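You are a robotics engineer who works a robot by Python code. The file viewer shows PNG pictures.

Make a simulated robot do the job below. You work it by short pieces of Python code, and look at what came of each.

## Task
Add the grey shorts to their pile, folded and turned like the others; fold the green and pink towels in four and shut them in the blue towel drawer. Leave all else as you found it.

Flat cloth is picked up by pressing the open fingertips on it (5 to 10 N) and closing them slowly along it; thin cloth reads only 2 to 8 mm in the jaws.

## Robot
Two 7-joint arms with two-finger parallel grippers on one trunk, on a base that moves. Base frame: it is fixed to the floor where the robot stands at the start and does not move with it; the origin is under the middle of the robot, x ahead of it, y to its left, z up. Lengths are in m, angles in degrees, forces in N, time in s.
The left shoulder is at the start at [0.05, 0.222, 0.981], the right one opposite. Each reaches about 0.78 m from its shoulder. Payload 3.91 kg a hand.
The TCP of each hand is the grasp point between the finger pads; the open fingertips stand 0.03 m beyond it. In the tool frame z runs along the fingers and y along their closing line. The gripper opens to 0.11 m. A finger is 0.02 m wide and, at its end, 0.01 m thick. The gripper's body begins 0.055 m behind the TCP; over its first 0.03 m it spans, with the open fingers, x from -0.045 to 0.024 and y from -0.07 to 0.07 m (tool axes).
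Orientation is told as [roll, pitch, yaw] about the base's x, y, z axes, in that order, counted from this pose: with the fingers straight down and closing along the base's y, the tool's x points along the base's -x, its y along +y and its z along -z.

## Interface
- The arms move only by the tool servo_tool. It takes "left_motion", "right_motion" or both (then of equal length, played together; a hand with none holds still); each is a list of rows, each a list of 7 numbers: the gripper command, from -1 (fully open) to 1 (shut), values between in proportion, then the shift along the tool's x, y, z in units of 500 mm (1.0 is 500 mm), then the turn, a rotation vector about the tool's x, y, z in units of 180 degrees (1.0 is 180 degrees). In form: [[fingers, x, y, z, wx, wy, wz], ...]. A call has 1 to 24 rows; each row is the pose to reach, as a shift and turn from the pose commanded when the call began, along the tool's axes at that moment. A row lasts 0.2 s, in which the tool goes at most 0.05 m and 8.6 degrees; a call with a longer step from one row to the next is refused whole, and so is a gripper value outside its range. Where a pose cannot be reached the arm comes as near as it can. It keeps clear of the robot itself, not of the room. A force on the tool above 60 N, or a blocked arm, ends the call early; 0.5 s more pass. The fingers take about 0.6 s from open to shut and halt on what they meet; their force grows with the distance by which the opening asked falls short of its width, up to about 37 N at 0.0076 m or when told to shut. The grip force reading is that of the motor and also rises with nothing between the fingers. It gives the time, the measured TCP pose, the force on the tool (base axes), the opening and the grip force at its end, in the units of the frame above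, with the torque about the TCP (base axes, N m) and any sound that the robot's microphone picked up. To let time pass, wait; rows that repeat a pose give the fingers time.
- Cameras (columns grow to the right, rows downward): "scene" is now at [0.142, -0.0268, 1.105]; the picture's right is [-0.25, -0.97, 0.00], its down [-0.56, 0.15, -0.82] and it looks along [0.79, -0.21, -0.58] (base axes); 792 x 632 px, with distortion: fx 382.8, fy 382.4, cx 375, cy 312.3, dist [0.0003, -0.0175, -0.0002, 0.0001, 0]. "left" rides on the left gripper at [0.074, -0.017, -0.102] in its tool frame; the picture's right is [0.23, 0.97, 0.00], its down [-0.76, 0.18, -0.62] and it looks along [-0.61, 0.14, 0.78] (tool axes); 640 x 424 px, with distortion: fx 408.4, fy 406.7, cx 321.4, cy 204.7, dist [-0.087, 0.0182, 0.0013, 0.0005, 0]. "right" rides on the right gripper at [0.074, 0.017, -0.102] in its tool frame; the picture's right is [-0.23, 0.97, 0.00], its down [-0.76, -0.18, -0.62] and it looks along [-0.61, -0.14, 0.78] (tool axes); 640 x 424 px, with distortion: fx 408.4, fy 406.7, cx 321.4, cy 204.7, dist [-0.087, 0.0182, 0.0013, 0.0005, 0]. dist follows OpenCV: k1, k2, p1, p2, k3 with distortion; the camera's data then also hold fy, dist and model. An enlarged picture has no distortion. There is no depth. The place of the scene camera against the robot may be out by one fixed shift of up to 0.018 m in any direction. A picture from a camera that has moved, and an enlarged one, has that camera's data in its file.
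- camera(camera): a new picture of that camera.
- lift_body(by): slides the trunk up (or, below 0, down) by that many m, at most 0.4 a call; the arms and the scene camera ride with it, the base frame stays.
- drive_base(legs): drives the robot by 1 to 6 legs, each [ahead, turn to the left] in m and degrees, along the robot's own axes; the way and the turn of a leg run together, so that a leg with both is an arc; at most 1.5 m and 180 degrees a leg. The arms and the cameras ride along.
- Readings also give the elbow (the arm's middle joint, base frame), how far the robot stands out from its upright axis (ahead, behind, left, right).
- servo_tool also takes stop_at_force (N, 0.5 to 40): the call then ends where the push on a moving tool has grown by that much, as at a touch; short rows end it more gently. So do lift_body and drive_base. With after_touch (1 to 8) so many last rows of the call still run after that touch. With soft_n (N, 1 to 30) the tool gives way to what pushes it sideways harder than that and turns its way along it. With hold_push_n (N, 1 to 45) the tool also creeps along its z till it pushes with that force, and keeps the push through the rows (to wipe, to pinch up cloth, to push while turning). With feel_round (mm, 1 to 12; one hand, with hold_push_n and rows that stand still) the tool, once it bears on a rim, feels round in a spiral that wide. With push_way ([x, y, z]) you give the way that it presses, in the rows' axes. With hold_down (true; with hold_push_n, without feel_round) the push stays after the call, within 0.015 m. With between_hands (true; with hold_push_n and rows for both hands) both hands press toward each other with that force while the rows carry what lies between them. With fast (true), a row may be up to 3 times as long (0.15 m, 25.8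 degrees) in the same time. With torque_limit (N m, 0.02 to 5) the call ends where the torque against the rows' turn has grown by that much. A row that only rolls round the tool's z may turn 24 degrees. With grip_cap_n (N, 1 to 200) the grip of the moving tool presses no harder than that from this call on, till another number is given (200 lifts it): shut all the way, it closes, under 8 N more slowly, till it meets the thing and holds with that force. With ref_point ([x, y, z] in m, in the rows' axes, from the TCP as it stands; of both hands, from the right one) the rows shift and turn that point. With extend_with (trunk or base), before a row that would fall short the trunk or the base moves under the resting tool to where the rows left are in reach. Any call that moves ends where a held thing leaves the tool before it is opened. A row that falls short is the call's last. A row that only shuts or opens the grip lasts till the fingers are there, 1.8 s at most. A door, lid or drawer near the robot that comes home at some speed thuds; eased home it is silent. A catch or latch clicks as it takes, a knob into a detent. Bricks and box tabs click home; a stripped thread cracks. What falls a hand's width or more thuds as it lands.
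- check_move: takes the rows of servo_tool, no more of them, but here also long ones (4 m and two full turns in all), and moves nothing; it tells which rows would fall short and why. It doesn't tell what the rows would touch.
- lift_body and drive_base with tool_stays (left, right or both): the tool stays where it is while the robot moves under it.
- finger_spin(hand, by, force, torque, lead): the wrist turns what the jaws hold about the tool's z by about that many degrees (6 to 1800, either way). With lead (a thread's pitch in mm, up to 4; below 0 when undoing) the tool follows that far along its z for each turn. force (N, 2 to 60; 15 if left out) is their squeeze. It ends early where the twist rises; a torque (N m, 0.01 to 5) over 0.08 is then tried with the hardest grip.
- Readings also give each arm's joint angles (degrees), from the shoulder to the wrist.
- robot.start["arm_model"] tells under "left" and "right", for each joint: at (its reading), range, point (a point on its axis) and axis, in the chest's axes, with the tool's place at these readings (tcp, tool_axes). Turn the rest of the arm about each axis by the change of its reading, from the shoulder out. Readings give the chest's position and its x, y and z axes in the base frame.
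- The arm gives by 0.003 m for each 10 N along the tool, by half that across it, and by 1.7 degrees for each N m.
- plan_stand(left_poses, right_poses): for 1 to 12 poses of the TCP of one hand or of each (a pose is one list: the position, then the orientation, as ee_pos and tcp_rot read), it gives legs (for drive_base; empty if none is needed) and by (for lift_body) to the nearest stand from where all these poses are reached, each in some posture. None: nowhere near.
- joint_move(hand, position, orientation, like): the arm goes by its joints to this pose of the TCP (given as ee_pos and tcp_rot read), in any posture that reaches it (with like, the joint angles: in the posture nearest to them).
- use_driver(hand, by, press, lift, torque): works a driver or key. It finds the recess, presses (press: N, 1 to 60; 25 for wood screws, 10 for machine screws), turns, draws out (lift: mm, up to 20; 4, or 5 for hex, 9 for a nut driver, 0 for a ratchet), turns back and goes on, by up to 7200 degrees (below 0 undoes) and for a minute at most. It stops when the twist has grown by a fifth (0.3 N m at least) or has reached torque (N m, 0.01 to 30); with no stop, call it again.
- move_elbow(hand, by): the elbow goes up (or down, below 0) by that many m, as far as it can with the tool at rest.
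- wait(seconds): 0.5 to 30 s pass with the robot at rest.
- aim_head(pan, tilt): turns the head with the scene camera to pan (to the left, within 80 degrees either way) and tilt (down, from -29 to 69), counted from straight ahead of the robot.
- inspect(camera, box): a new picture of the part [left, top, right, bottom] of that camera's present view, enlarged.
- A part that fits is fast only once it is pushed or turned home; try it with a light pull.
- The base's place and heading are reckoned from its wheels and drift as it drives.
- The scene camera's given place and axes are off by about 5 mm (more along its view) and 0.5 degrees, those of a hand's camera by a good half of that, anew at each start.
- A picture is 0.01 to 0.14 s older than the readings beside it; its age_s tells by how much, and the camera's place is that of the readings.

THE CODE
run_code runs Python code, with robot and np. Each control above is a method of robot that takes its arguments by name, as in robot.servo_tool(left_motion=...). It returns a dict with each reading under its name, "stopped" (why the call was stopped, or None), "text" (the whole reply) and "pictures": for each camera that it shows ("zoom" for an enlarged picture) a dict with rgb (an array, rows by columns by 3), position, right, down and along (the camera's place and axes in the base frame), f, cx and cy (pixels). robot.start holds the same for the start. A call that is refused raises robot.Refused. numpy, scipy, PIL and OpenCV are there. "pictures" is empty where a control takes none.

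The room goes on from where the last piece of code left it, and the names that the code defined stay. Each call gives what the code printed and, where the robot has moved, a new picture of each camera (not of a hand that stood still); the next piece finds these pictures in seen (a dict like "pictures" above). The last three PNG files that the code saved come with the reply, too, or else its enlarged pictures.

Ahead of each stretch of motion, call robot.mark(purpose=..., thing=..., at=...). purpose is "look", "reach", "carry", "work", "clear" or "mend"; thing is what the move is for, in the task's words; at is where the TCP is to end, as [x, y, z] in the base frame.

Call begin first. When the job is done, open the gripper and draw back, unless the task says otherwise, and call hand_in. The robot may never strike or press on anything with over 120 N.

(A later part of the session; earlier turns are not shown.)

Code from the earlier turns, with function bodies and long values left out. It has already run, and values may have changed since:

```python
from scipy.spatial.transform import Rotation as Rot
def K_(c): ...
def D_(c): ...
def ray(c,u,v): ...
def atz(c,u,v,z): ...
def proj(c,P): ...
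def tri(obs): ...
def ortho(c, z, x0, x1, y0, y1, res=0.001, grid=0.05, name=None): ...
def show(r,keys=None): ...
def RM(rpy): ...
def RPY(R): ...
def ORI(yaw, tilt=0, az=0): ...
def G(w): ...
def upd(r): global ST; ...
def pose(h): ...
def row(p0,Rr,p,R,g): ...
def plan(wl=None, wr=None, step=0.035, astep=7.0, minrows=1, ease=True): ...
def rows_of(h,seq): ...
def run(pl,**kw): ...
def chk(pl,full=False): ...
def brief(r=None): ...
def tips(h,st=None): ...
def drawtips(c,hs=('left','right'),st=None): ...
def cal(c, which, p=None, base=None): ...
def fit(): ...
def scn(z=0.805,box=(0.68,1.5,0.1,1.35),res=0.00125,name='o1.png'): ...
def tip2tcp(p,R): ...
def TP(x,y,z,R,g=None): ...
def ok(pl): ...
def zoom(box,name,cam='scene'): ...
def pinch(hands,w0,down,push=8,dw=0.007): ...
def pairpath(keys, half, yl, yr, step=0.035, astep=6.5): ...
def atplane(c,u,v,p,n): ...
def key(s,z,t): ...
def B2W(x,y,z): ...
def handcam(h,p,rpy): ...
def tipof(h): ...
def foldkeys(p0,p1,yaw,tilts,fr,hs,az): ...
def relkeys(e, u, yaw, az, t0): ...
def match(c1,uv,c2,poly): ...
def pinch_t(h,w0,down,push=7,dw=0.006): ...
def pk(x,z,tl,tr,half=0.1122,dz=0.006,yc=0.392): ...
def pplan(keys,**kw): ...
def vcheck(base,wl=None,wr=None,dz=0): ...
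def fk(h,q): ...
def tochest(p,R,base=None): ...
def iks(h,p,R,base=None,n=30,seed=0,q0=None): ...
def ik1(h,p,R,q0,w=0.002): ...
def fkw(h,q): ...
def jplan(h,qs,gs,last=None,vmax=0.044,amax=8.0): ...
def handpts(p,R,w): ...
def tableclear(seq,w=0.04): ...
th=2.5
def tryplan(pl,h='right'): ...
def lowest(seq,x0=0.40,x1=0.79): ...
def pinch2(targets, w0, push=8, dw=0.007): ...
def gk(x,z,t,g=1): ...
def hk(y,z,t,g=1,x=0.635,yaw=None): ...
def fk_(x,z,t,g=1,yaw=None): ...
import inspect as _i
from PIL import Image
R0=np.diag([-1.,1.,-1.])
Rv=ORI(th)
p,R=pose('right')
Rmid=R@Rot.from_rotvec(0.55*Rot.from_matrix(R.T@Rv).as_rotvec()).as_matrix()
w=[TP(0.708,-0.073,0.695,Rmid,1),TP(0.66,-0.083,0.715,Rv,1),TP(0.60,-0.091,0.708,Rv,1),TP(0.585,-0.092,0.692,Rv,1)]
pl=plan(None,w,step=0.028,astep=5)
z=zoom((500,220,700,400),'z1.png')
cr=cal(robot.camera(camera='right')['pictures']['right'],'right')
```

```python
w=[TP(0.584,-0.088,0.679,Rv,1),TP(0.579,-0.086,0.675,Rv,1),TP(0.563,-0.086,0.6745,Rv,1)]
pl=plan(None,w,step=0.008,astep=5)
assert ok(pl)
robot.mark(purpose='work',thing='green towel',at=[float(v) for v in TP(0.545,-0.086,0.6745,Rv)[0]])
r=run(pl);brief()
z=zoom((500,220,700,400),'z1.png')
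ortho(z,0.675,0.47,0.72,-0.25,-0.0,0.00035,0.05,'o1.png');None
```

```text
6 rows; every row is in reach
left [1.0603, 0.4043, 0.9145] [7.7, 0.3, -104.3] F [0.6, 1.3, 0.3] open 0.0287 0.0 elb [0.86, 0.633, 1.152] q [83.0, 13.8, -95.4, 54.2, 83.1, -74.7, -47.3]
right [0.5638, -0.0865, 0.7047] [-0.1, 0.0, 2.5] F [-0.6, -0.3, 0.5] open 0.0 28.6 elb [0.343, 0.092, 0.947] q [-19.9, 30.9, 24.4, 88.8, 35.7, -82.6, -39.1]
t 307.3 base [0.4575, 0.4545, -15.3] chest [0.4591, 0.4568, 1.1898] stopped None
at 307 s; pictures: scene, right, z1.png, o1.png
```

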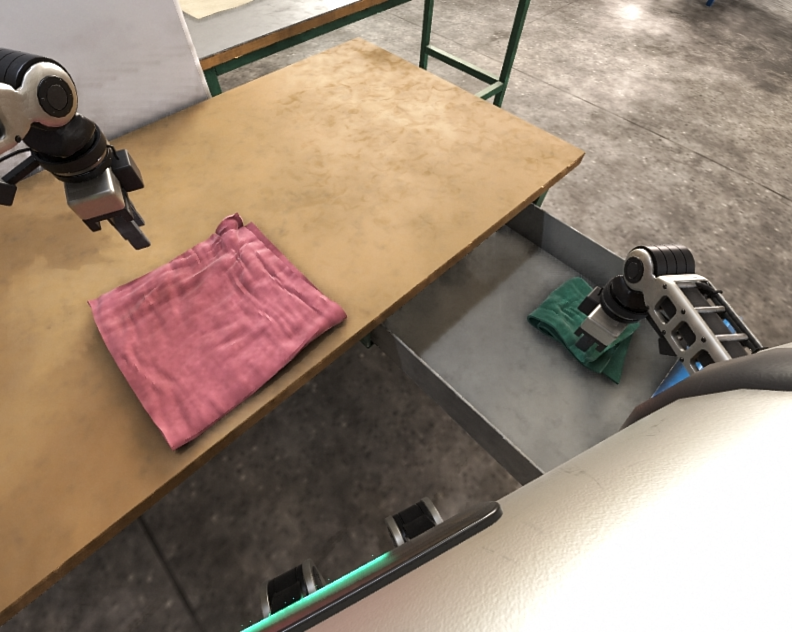

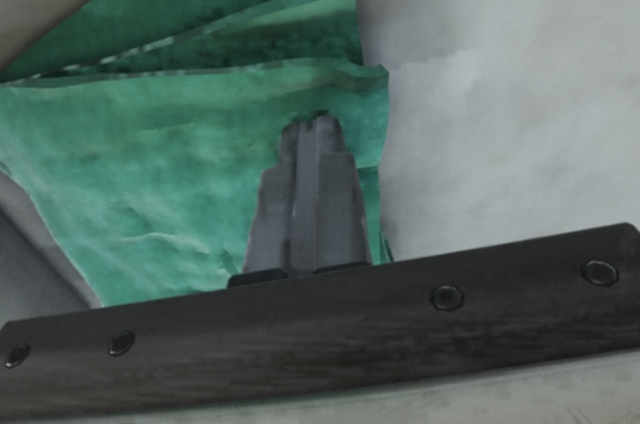

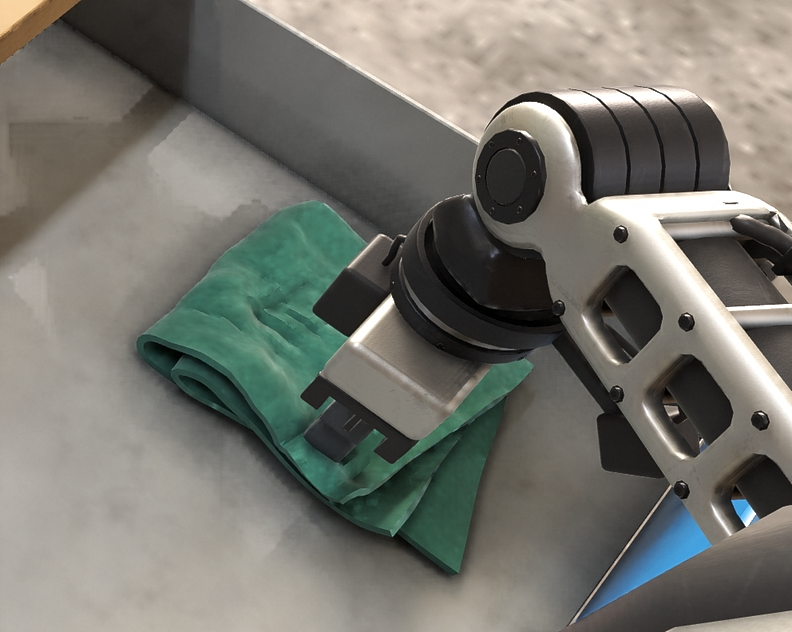

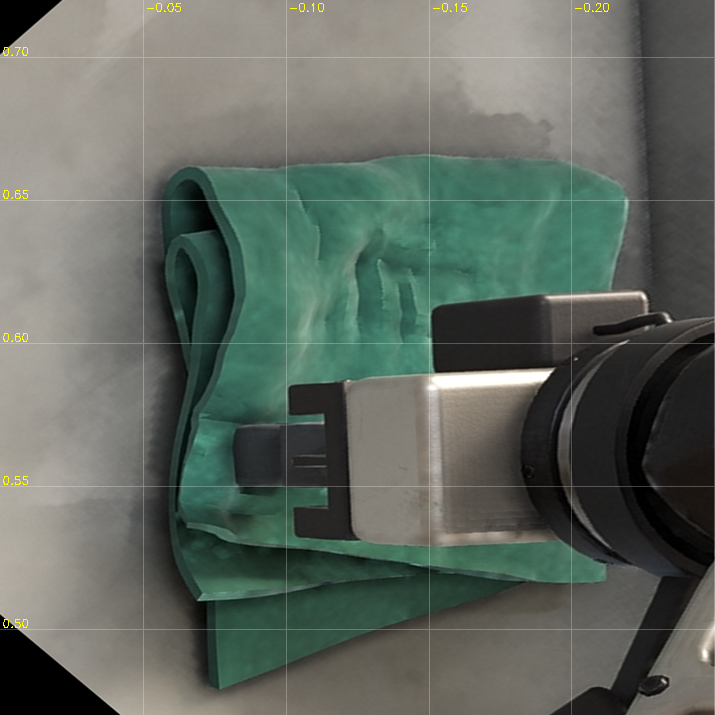

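```python
cr=cal(seen['right'],'right')
print(tri([(z,342,502),(cr,388,68)]))
for t in (30,38,45):
    Re=ORI(th,t,th-90)
    w=[TP(0.563,-0.085,0.695,Rv,1),TP(0.55,-0.05,0.715,ORI(th,t*0.6,th-90),G(0.02)),TP(0.535,-0.03,0.705,Re,G(0.03)),TP(0.535,-0.04,0.675,Re,G(0.03)),TP(0.535,-0.07,0.675,Re,G(0.03)),TP(0.53,-0.08,0.73,Re,1),TP(0.495,-0.09,0.68,Re,1)]
    pl=plan(None,w,step=0.025,astep=6)
    print(t,ok(pl))
```

```text
(array([ 0.5369, -0.0593,  0.6844]), [0.0005171296971326866, 0.0005171296971329012])
14 rows; every row is in reach
30 True
16 rows; every row is in reach
38 True
17 rows; every row is in reach
45 True
at 307 s; pictures: scene
```

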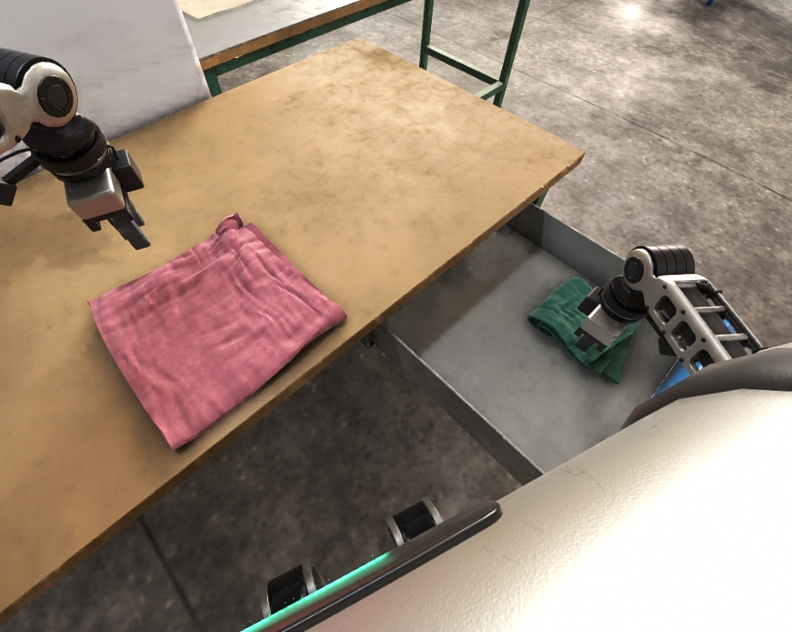

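```python
def campts(p,R,h='right'):
    s=1 if h=='right' else -1
    o=np.array([0.074,0.017*s,-0.102]);rt=np.array([-0.23*s,0.97,0]);dn=np.array([-0.76,-0.18*s,-0.62]);al=np.array([-0.61,-0.14*s,0.78])
    P=[o+a*rt+b*dn+c*al for a in(-.028,0,.028) for b in(-.024,0,.024) for c in(0.003,-0.028)]
    return p+np.array(P)@R.T
def drawclear(seq,h='right',w=0.03):
    # least distance of hand + camera to the open drawer's front panel and side walls
    ct,st=np.cos(np.radians(th)),np.sin(np.radians(th));out=[9,9,9]
    for p,R,g in seq:
        P=np.vstack([handpts(p,R,w),campts(p,R,h)])-[0.425,-0.04,0];a=P[:,0]*ct+P[:,1]*st;b=-P[:,0]*st+P[:,1]*ct
        out[0]=min(out[0],np.hypot(np.maximum(np.maximum(a,-0.06-a),0),np.maximum(P[:,2]-0.752,0)).min())
        m=a<0.4
        if m.any():
            out[1]=min(out[1],np.hypot(np.abs(b[m]-0.200),np.maximum(P[m,2]-0.742,0)).min())
            out[2]=min(out[2],np.hypot(np.abs(b[m]+0.213),np.maximum(P[m,2]-0.742,0)).min())
    return np.round(out,3)
ye=th-10;Re=ORI(ye,38,ye-90)
w=[TP(0.563,-0.085,0.694,Rv,1),TP(0.555,-0.062,0.712,ORI(th-6,22,th-96),G(0.018)),TP(0.549,-0.047,0.702,Re,G(0.03))]
pl=plan(None,w,step=0.025,astep=6.5)
print(drawclear(pl['right']),drawclear([TP(0.548,-0.075,0.672,Re)]))
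assert ok(pl)
robot.mark(purpose='mend',thing='green towel',at=[float(v) for v in TP(0.548,-0.075,0.674,Re)[0]])
r=run(pl);brief()
z=zoom((500,240,700,420),'z1.png')
```

```text
[0.052 0.074 0.097] [0.035 0.097 0.147]
8 rows; every row is in reach
left [1.0603, 0.4043, 0.9146] [7.7, 0.3, -104.3] F [0.7, 1.4, 0.4] open 0.0287 0.1 elb [0.86, 0.633, 1.152] q [83.0, 13.8, -95.4, 54.2, 83.2, -74.8, -47.3]
right [0.5505, -0.028, 0.7249] [-37.9, -0.3, -7.4] F [-1.0, -0.8, 0.3] open 0.0309 0.1 elb [0.302, 0.192, 0.933] q [-31.4, 13.7, 11.4, 111.4, -20.4, -75.7, -5.2]
t 309.5 base [0.4575, 0.4545, -15.3] chest [0.4591, 0.4568, 1.1892] stopped None
at 310 s; pictures: scene, right, z1.png
```

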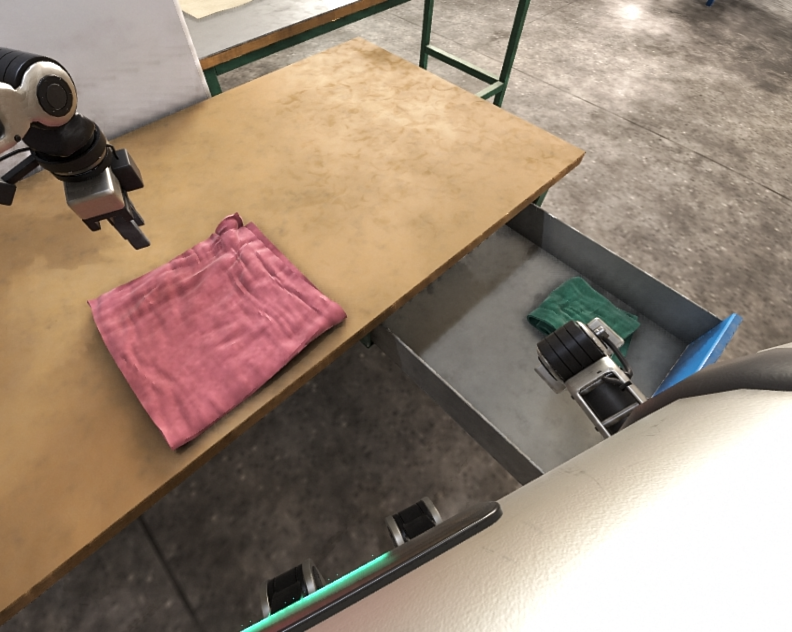

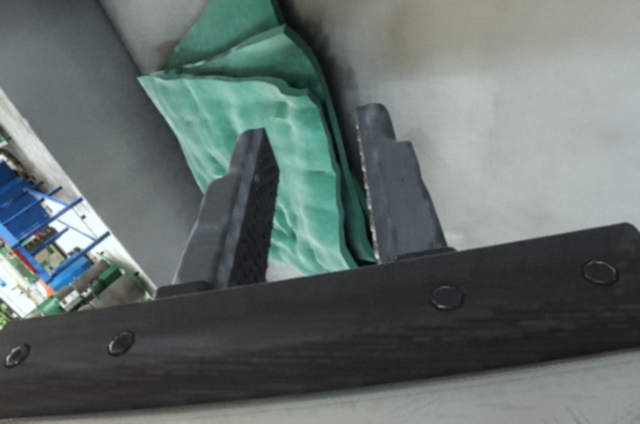

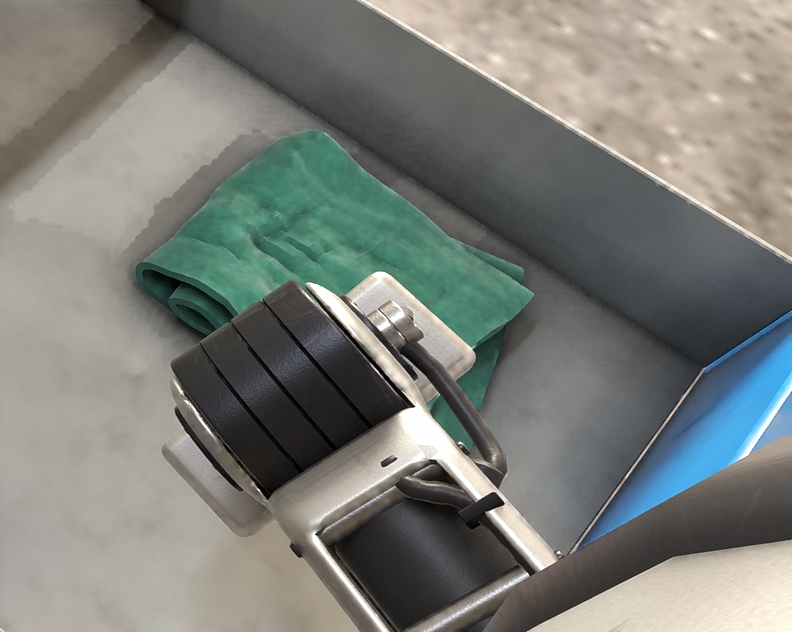

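```python
zr=zoom((200,0,420,160),'z2.png','right')
cr=cal(robot.camera(camera='right')['pictures']['right'],'right')
for nm,(u,v),zs in [('top corner',(308,90),(0.68,0.684)),('second corner',(286,26),(0.673,0.678,0.683)),('second edge',(322,78),(0.665,0.67,0.675)),('second edge2',(336,125),(0.665,0.67,0.675))]:
    print(nm,[np.round(atz(cr,u,v,q),4) for q in zs])
```

```text
top corner [array([ 0.5371, -0.0628,  0.68  ]), array([ 0.5353, -0.0585,  0.684 ])]
second corner [array([ 0.5126, -0.0693,  0.673 ]), array([ 0.5117, -0.064 ,  0.678 ]), array([ 0.5107, -0.0586,  0.683 ])]
second edge [array([ 0.5385, -0.0681,  0.665 ]), array([ 0.5365, -0.0631,  0.67  ]), array([ 0.5345, -0.0582,  0.675 ])]
second edge2 [array([ 0.5616, -0.0695,  0.665 ]), array([ 0.5587, -0.0645,  0.67  ]), array([ 0.5558, -0.0595,  0.675 ])]
at 310 s; pictures: z2.png
```

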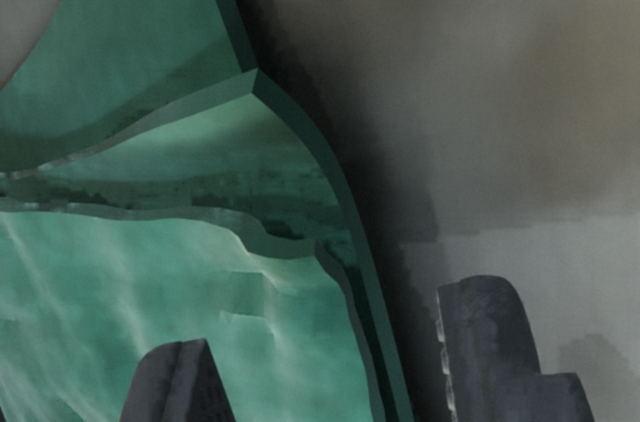

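```python
hd=np.array([np.cos(np.radians(ye-90)),np.sin(np.radians(ye-90)),0]);ue=hd*np.cos(np.radians(38))+np.array([0,0,np.sin(np.radians(38))])
def Cof(Ly,Lz,w,g=None):
    L=np.array([0.551,-0.064,0])+hd*(Ly)+[0,0,Lz];C=L+ue*w/2;return TP(*C,Re,G(w) if g is None else g)
w=[Cof(-0.016,0.676,0.038),Cof(-0.011,0.6655,0.038),Cof(0.005,0.665,0.038)]
pl=plan(None,w,step=0.009,astep=6.5)
print(drawclear(pl['right']));assert ok(pl)
r=run(pl);brief()
zr=zoom((200,0,440,200),'z2.png','right')
```

```text
[0.037 0.076 0.138]
7 rows; every row is in reach
left [1.0603, 0.4043, 0.9145] [7.7, 0.3, -104.3] F [0.7, 1.4, 0.4] open 0.0287 0.0 elb [0.86, 0.633, 1.152] q [83.0, 13.8, -95.4, 54.2, 83.2, -74.8, -47.3]
right [0.5505, -0.0659, 0.7005] [-38.0, 0.5, -7.4] F [-0.7, -0.5, -0.7] open 0.0381 0.0 elb [0.317, 0.171, 0.929] q [-27.6, 16.9, 13.4, 101.7, -17.4, -70.5, -6.0]
t 311.3 base [0.4575, 0.4545, -15.3] chest [0.4591, 0.4568, 1.1892] stopped None
at 311 s; pictures: scene, right, z2.png
```

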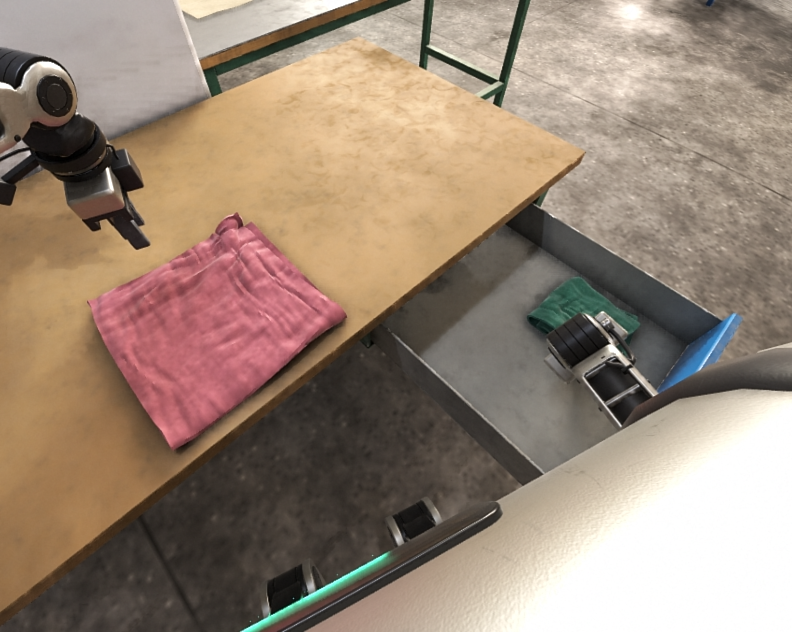

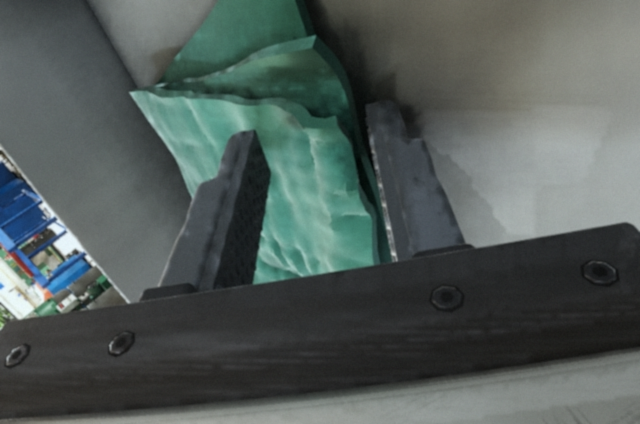

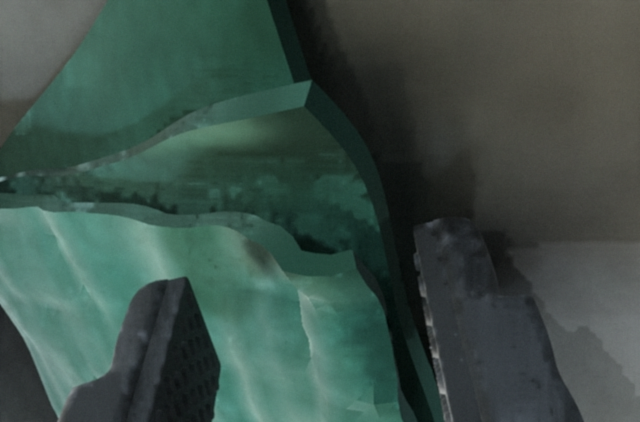

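```python
seq=[Cof(0.009,0.665,0.033),Cof(0.012,0.6655,0.026),Cof(0.013,0.667,0.019),Cof(0.013,0.669,0.012),Cof(0.012,0.671,0.007,1),Cof(0.012,0.671,0.007,1)]
r=run({'right':seq});brief()
zr=zoom((200,0,440,200),'z2.png','right')
```

```text
left [1.0603, 0.4043, 0.9145] [7.7, 0.3, -104.3] F [0.6, 1.4, 0.4] open 0.0287 0.1 elb [0.86, 0.633, 1.152] q [83.0, 13.8, -95.4, 54.2, 83.2, -74.8, -47.3]
right [0.5521, -0.061, 0.6974] [-38.1, -0.2, -7.9] F [-1.4, -2.3, 1.2] open 0.0044 27.8 elb [0.318, 0.175, 0.927] q [-27.4, 16.0, 13.0, 101.5, -18.5, -70.0, -4.8]
t 312.6 base [0.4575, 0.4545, -15.3] chest [0.4591, 0.4568, 1.1892] stopped None
at 313 s; pictures: scene, right, z2.png
```

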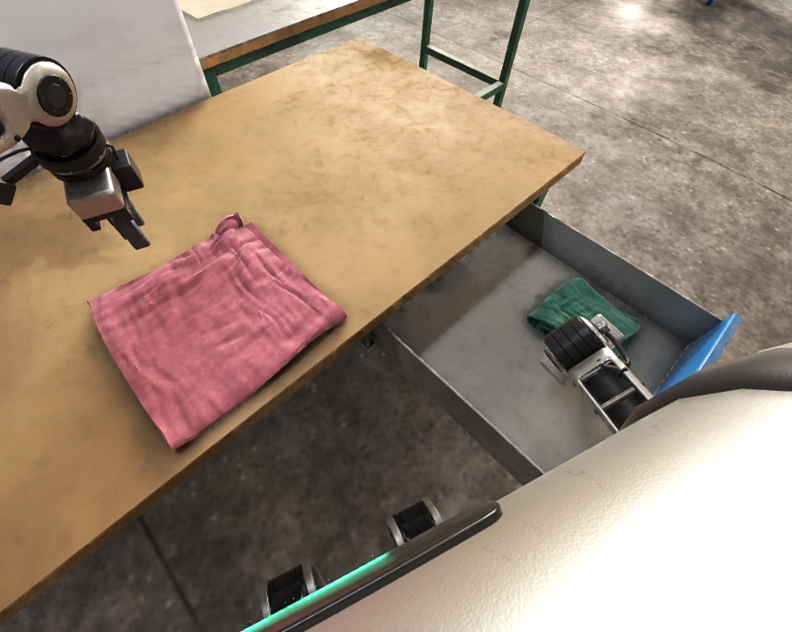

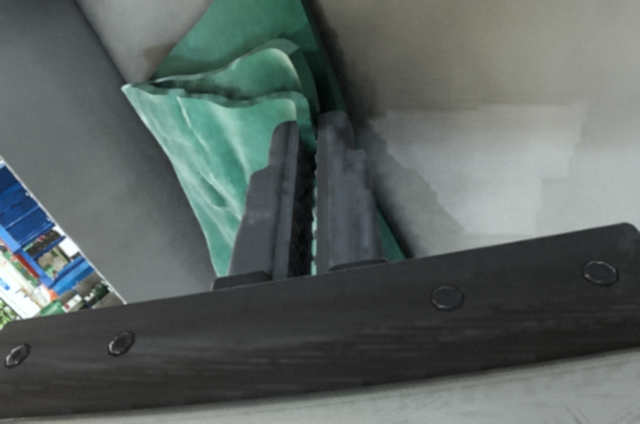

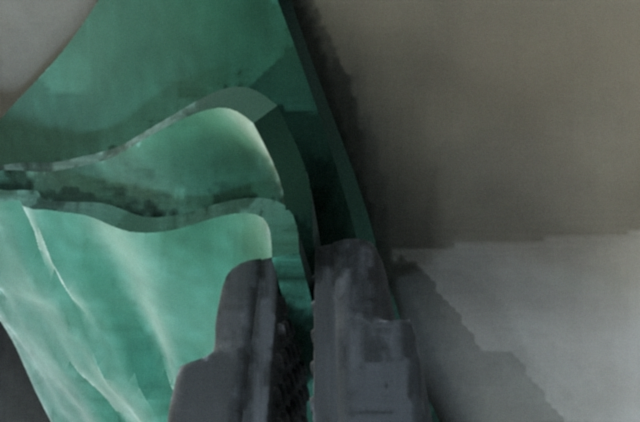

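```python
w=[TP(0.553,-0.082,0.70,ORI(ye,33,ye-92),1),TP(0.551,-0.089,0.732,ORI(ye+3,27,ye-98),1),TP(0.535,-0.09,0.722,ORI(ye+6,28,ye-104),1),TP(0.522,-0.089,0.70,ORI(ye+8,31,ye-108),1)]
pl=plan(None,w,step=0.016,astep=5)
print(drawclear(pl['right'],w=0.005));assert ok(pl)
robot.mark(purpose='mend',thing='green towel',at=[float(v) for v in TP(0.514,-0.088,0.681,w[-1][1])[0]])
r=run(pl);brief()
z=zoom((500,240,700,420),'z1.png')
```

```text
[0.044 0.104 0.14 ]
8 rows; every row is in reach
left [1.0604, 0.4043, 0.9146] [7.7, 0.3, -104.3] F [0.7, 1.4, 0.4] open 0.0287 0.0 elb [0.86, 0.633, 1.152] q [83.0, 13.8, -95.4, 54.2, 83.2, -74.8, -47.3]
right [0.528, -0.0743, 0.7256] [-28.4, 12.9, -2.6] F [-1.5, -0.7, 0.6] open 0.0044 27.6 elb [0.312, 0.134, 0.942] q [-27.8, 24.3, 16.2, 105.0, -2.1, -84.8, -20.2]
t 314.5 base [0.4575, 0.4545, -15.3] chest [0.4591, 0.4568, 1.1892] stopped None
at 315 s; pictures: scene, right, z1.png
```

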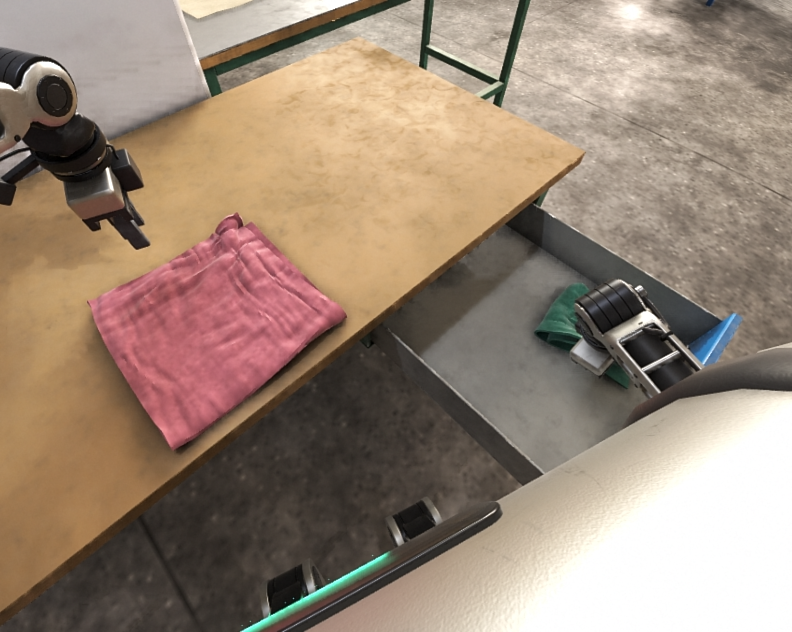

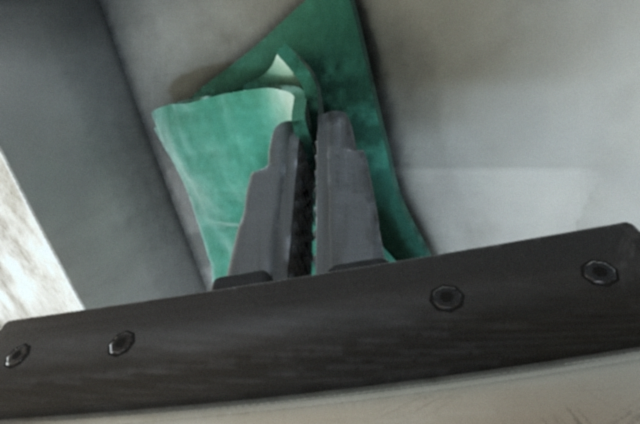

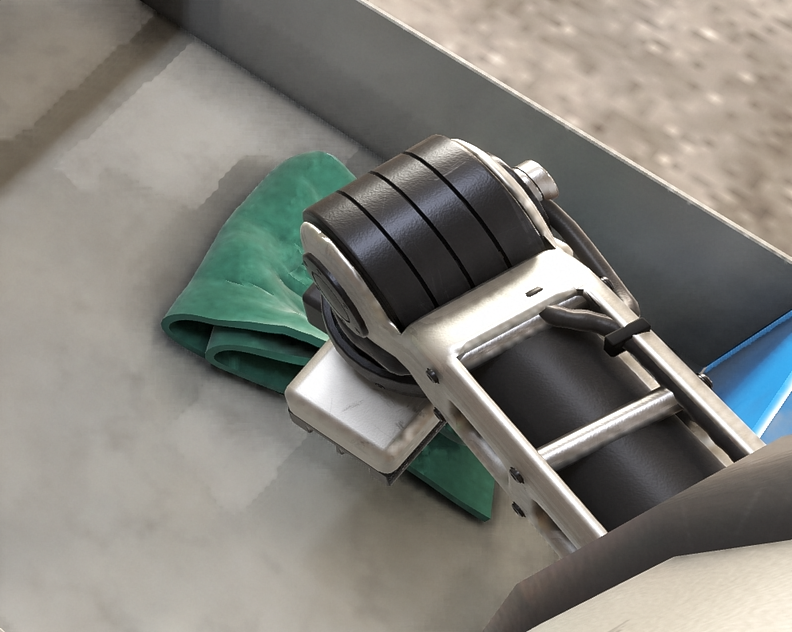

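```python
cr=cal(seen['right'],'right')
print('third corner',atz(z,488,518,0.664),'folds',atz(z,163,325,0.667),atz(z,207,355,0.672))
print('tip',tipof('right'))
ortho(z,0.665,0.43,0.70,-0.26,0.01,0.0004,0.05,'o1.png');ortho(cr,0.665,0.43,0.70,-0.26,0.01,0.0004,0.05,'o2.png');None
```

```text
third corner [ 0.4636 -0.0887  0.664 ] folds [ 0.6316 -0.0526  0.667 ] [ 0.6054 -0.052   0.672 ]
tip [ 0.5215 -0.0883  0.6999]
at 315 s; pictures: o1.png, o2.png
```

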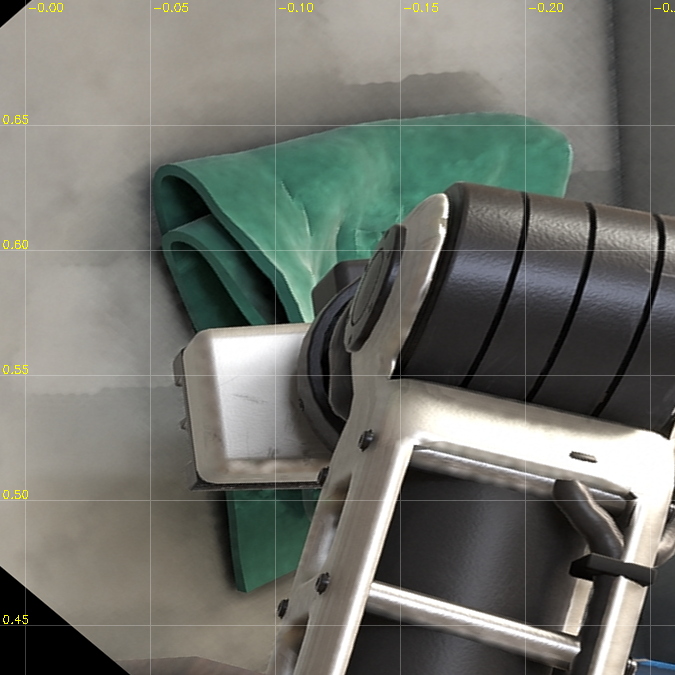

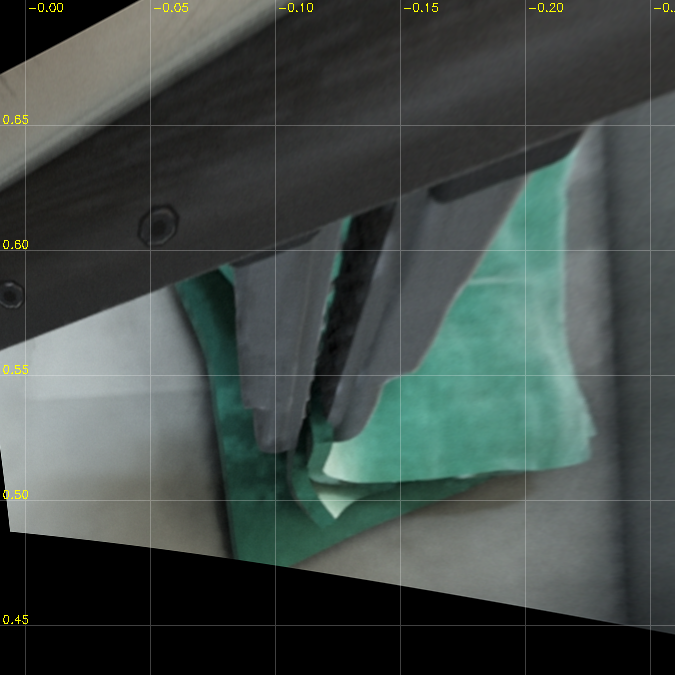

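```python
Rr_=ORI(ye+10,34,ye-112)
w=[TP(0.511,-0.092,0.692,ORI(ye+9,33,ye-110),1),TP(0.504,-0.094,0.679,Rr_,1)]
pl=plan(None,w,step=0.008,astep=5)
print(drawclear(pl['right'],w=0.005));assert ok(pl)
r=run(pl);brief()
z=zoom((500,240,700,420),'z1.png')
cr=cal(robot.camera(camera='right')['pictures']['right'],'right')
ortho(cr,0.672,0.43,0.70,-0.26,0.01,0.0004,0.05,'o2.png');None
```

```text
[0.036 0.131 0.134]
5 rows; every row is in reach
left [1.0603, 0.4043, 0.9146] [7.7, 0.3, -104.3] F [0.7, 1.5, 0.4] open 0.0287 0.0 elb [0.86, 0.633, 1.152] q [83.0, 13.8, -95.4, 54.2, 83.2, -74.8, -47.3]
right [0.5121, -0.0797, 0.7045] [-29.8, 17.2, -2.0] F [-0.7, -0.9, 0.2] open 0.0044 27.5 elb [0.314, 0.132, 0.942] q [-27.5, 24.8, 13.8, 99.6, -5.2, -82.8, -19.9]
t 316.0 base [0.4575, 0.4545, -15.3] chest [0.4591, 0.4568, 1.1892] stopped None
at 316 s; pictures: scene, right, z1.png, o2.png
```

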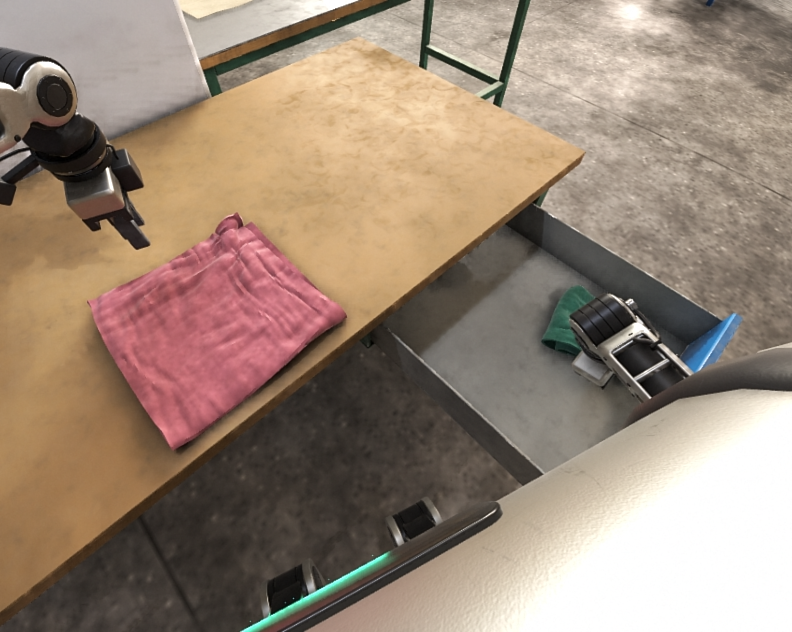

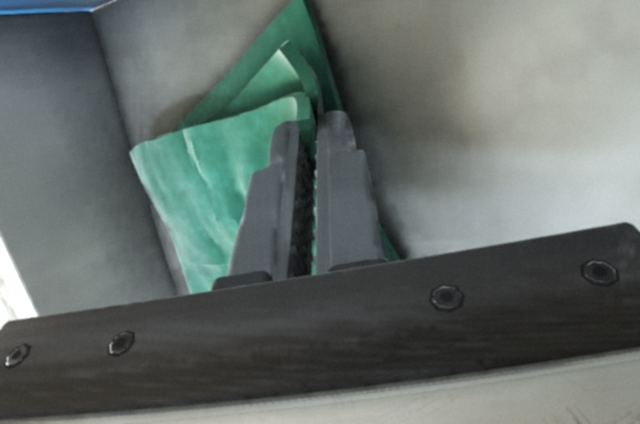

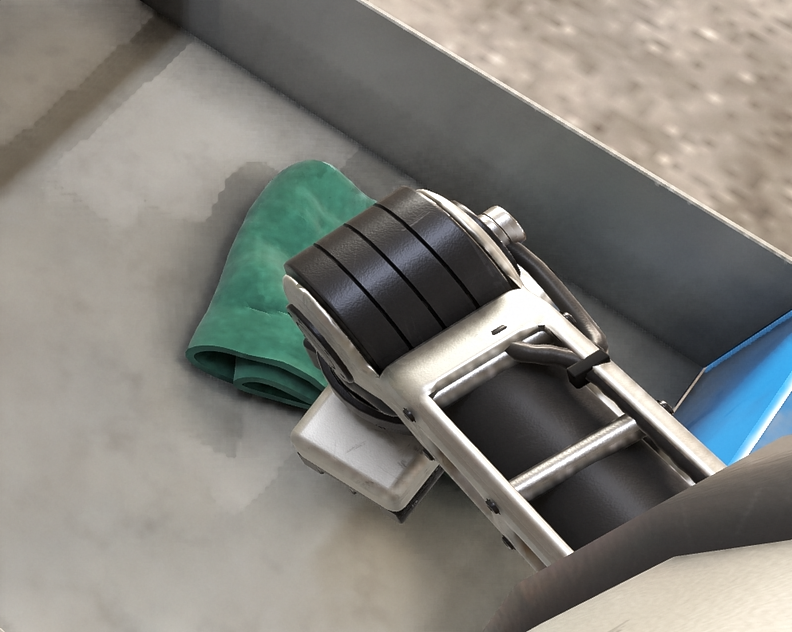

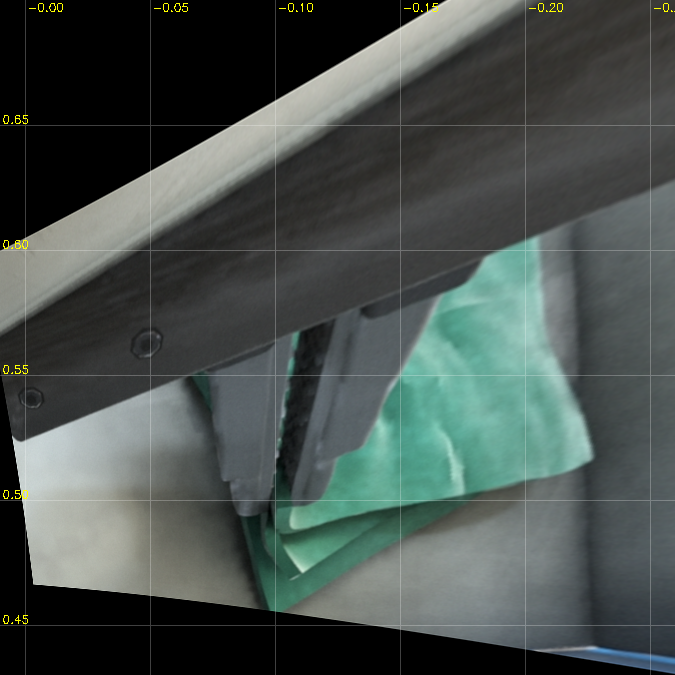

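```python
w=[TP(0.504,-0.094,0.683,Rr_,G(0.018)),TP(0.506,-0.078,0.686,Rr_,G(0.022)),TP(0.512,-0.055,0.705,Rr_,G(0.025)),TP(0.56,0.0,0.79,ORI(th,22,th-100),G(0.035)),TP(0.66,0.13,0.87,ORI(th,8,th-90),G(0.045))]
pl=plan(None,w,step=0.033,astep=6)
print(drawclear(pl['right']),tableclear(pl['right']));assert ok(pl)
robot.mark(purpose='clear',thing='green towel',at=[float(v) for v in w[-1][0]])
r=run(pl);brief()
z=zoom((510,250,710,430),'z1.png')
ortho(z,0.672,0.41,0.70,-0.27,0.02,0.0004,0.05,'o1.png');None
```

```text
[0.038 0.099 0.128] 0.13319188935874143
12 rows; every row is in reach
left [1.0603, 0.4044, 0.9146] [7.7, 0.3, -104.3] F [-0.4, 2.0, 0.7] open 0.0287 0.1 elb [0.86, 0.633, 1.152] q [83.0, 13.8, -95.5, 54.2, 83.1, -74.7, -47.3]
right [0.6612, 0.1336, 0.8992] [-8.2, 0.4, 2.3] F [-1.2, -0.2, 0.2] open 0.0445 0.1 elb [0.438, 0.001, 0.998] q [8.5, 50.3, -25.2, 138.5, 46.3, -115.4, 33.8]
t 319.1 base [0.4575, 0.4545, -15.3] chest [0.4591, 0.4569, 1.1901] stopped None
at 319 s; pictures: scene, right, z1.png, o1.png
```

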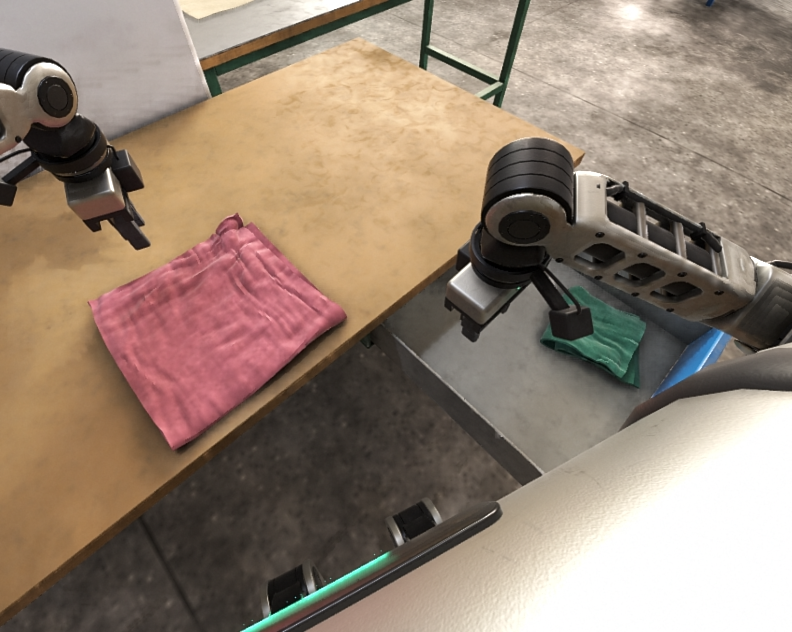

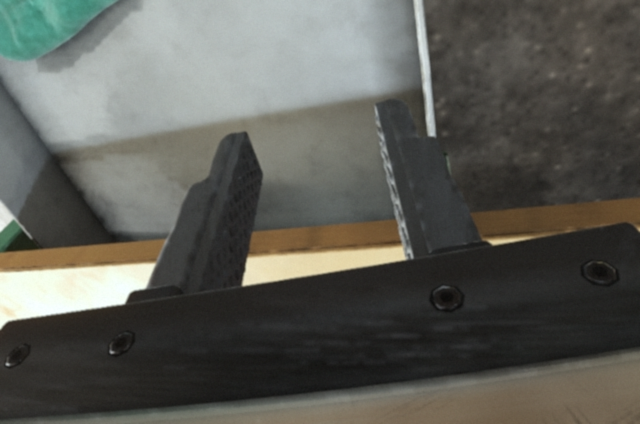

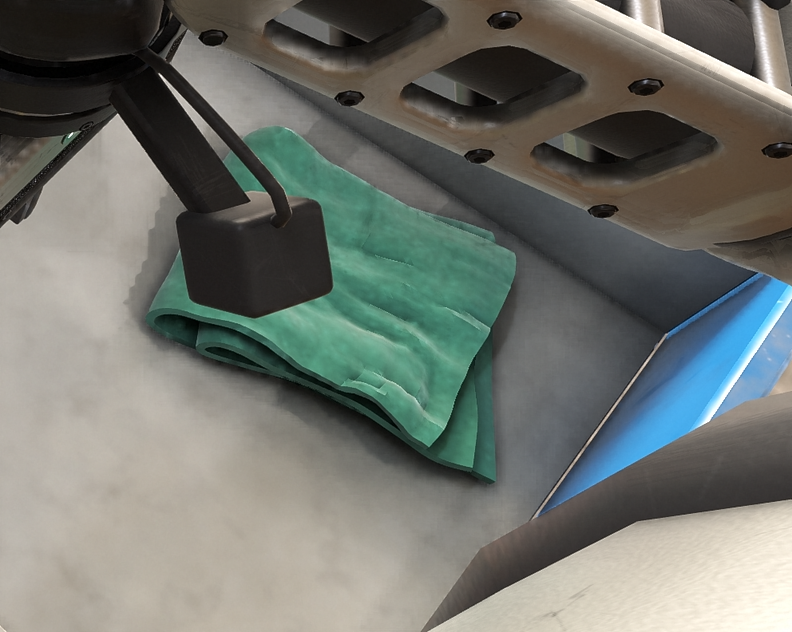

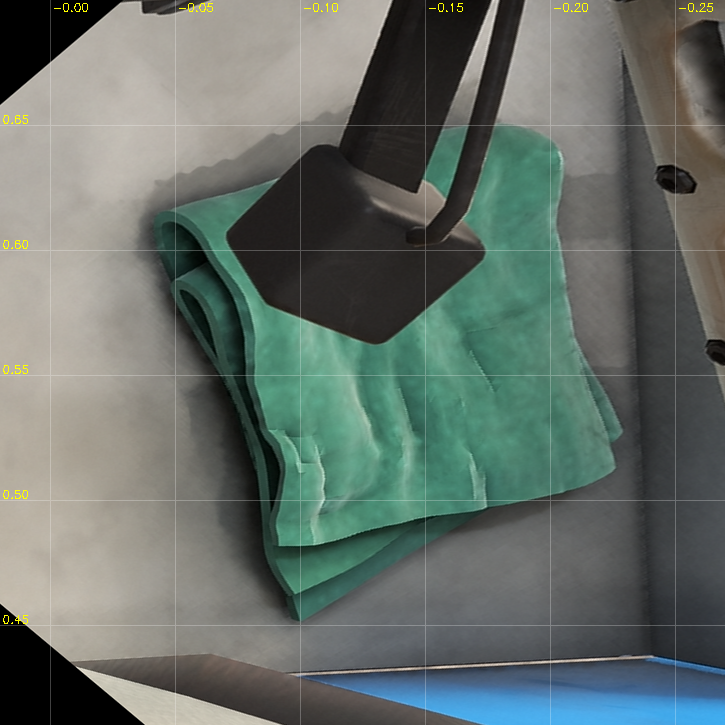

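```python
z=zoom((70,190,370,460),'z1.png')
ortho(z,0.808,0.75,1.12,0.19,0.56,0.0005,0.05,'o1.png')
cl=cal(robot.camera(camera='left')['pictures']['left'],'left');Image.fromarray(cl['rgb']).save('l.png')
brief();print(R0)
```

```text
left [1.0603, 0.4044, 0.9146] [7.7, 0.3, -104.3] F [-0.4, 2.0, 0.7] open 0.0287 0.1 elb [0.86, 0.633, 1.152] q [83.0, 13.8, -95.5, 54.2, 83.1, -74.7, -47.3]
right [0.6612, 0.1336, 0.8992] [-8.2, 0.4, 2.3] F [-1.2, -0.2, 0.2] open 0.0445 0.1 elb [0.438, 0.001, 0.998] q [8.5, 50.3, -25.2, 138.5, 46.3, -115.4, 33.8]
t 319.1 base [0.4575, 0.4545, -15.3] chest [0.4591, 0.4569, 1.1901] stopped None
[[-1.  0.  0.]
 [ 0.  1.  0.]
 [ 0.  0. -1.]]
at 319 s; pictures: z1.png, o1.png, l.png
```

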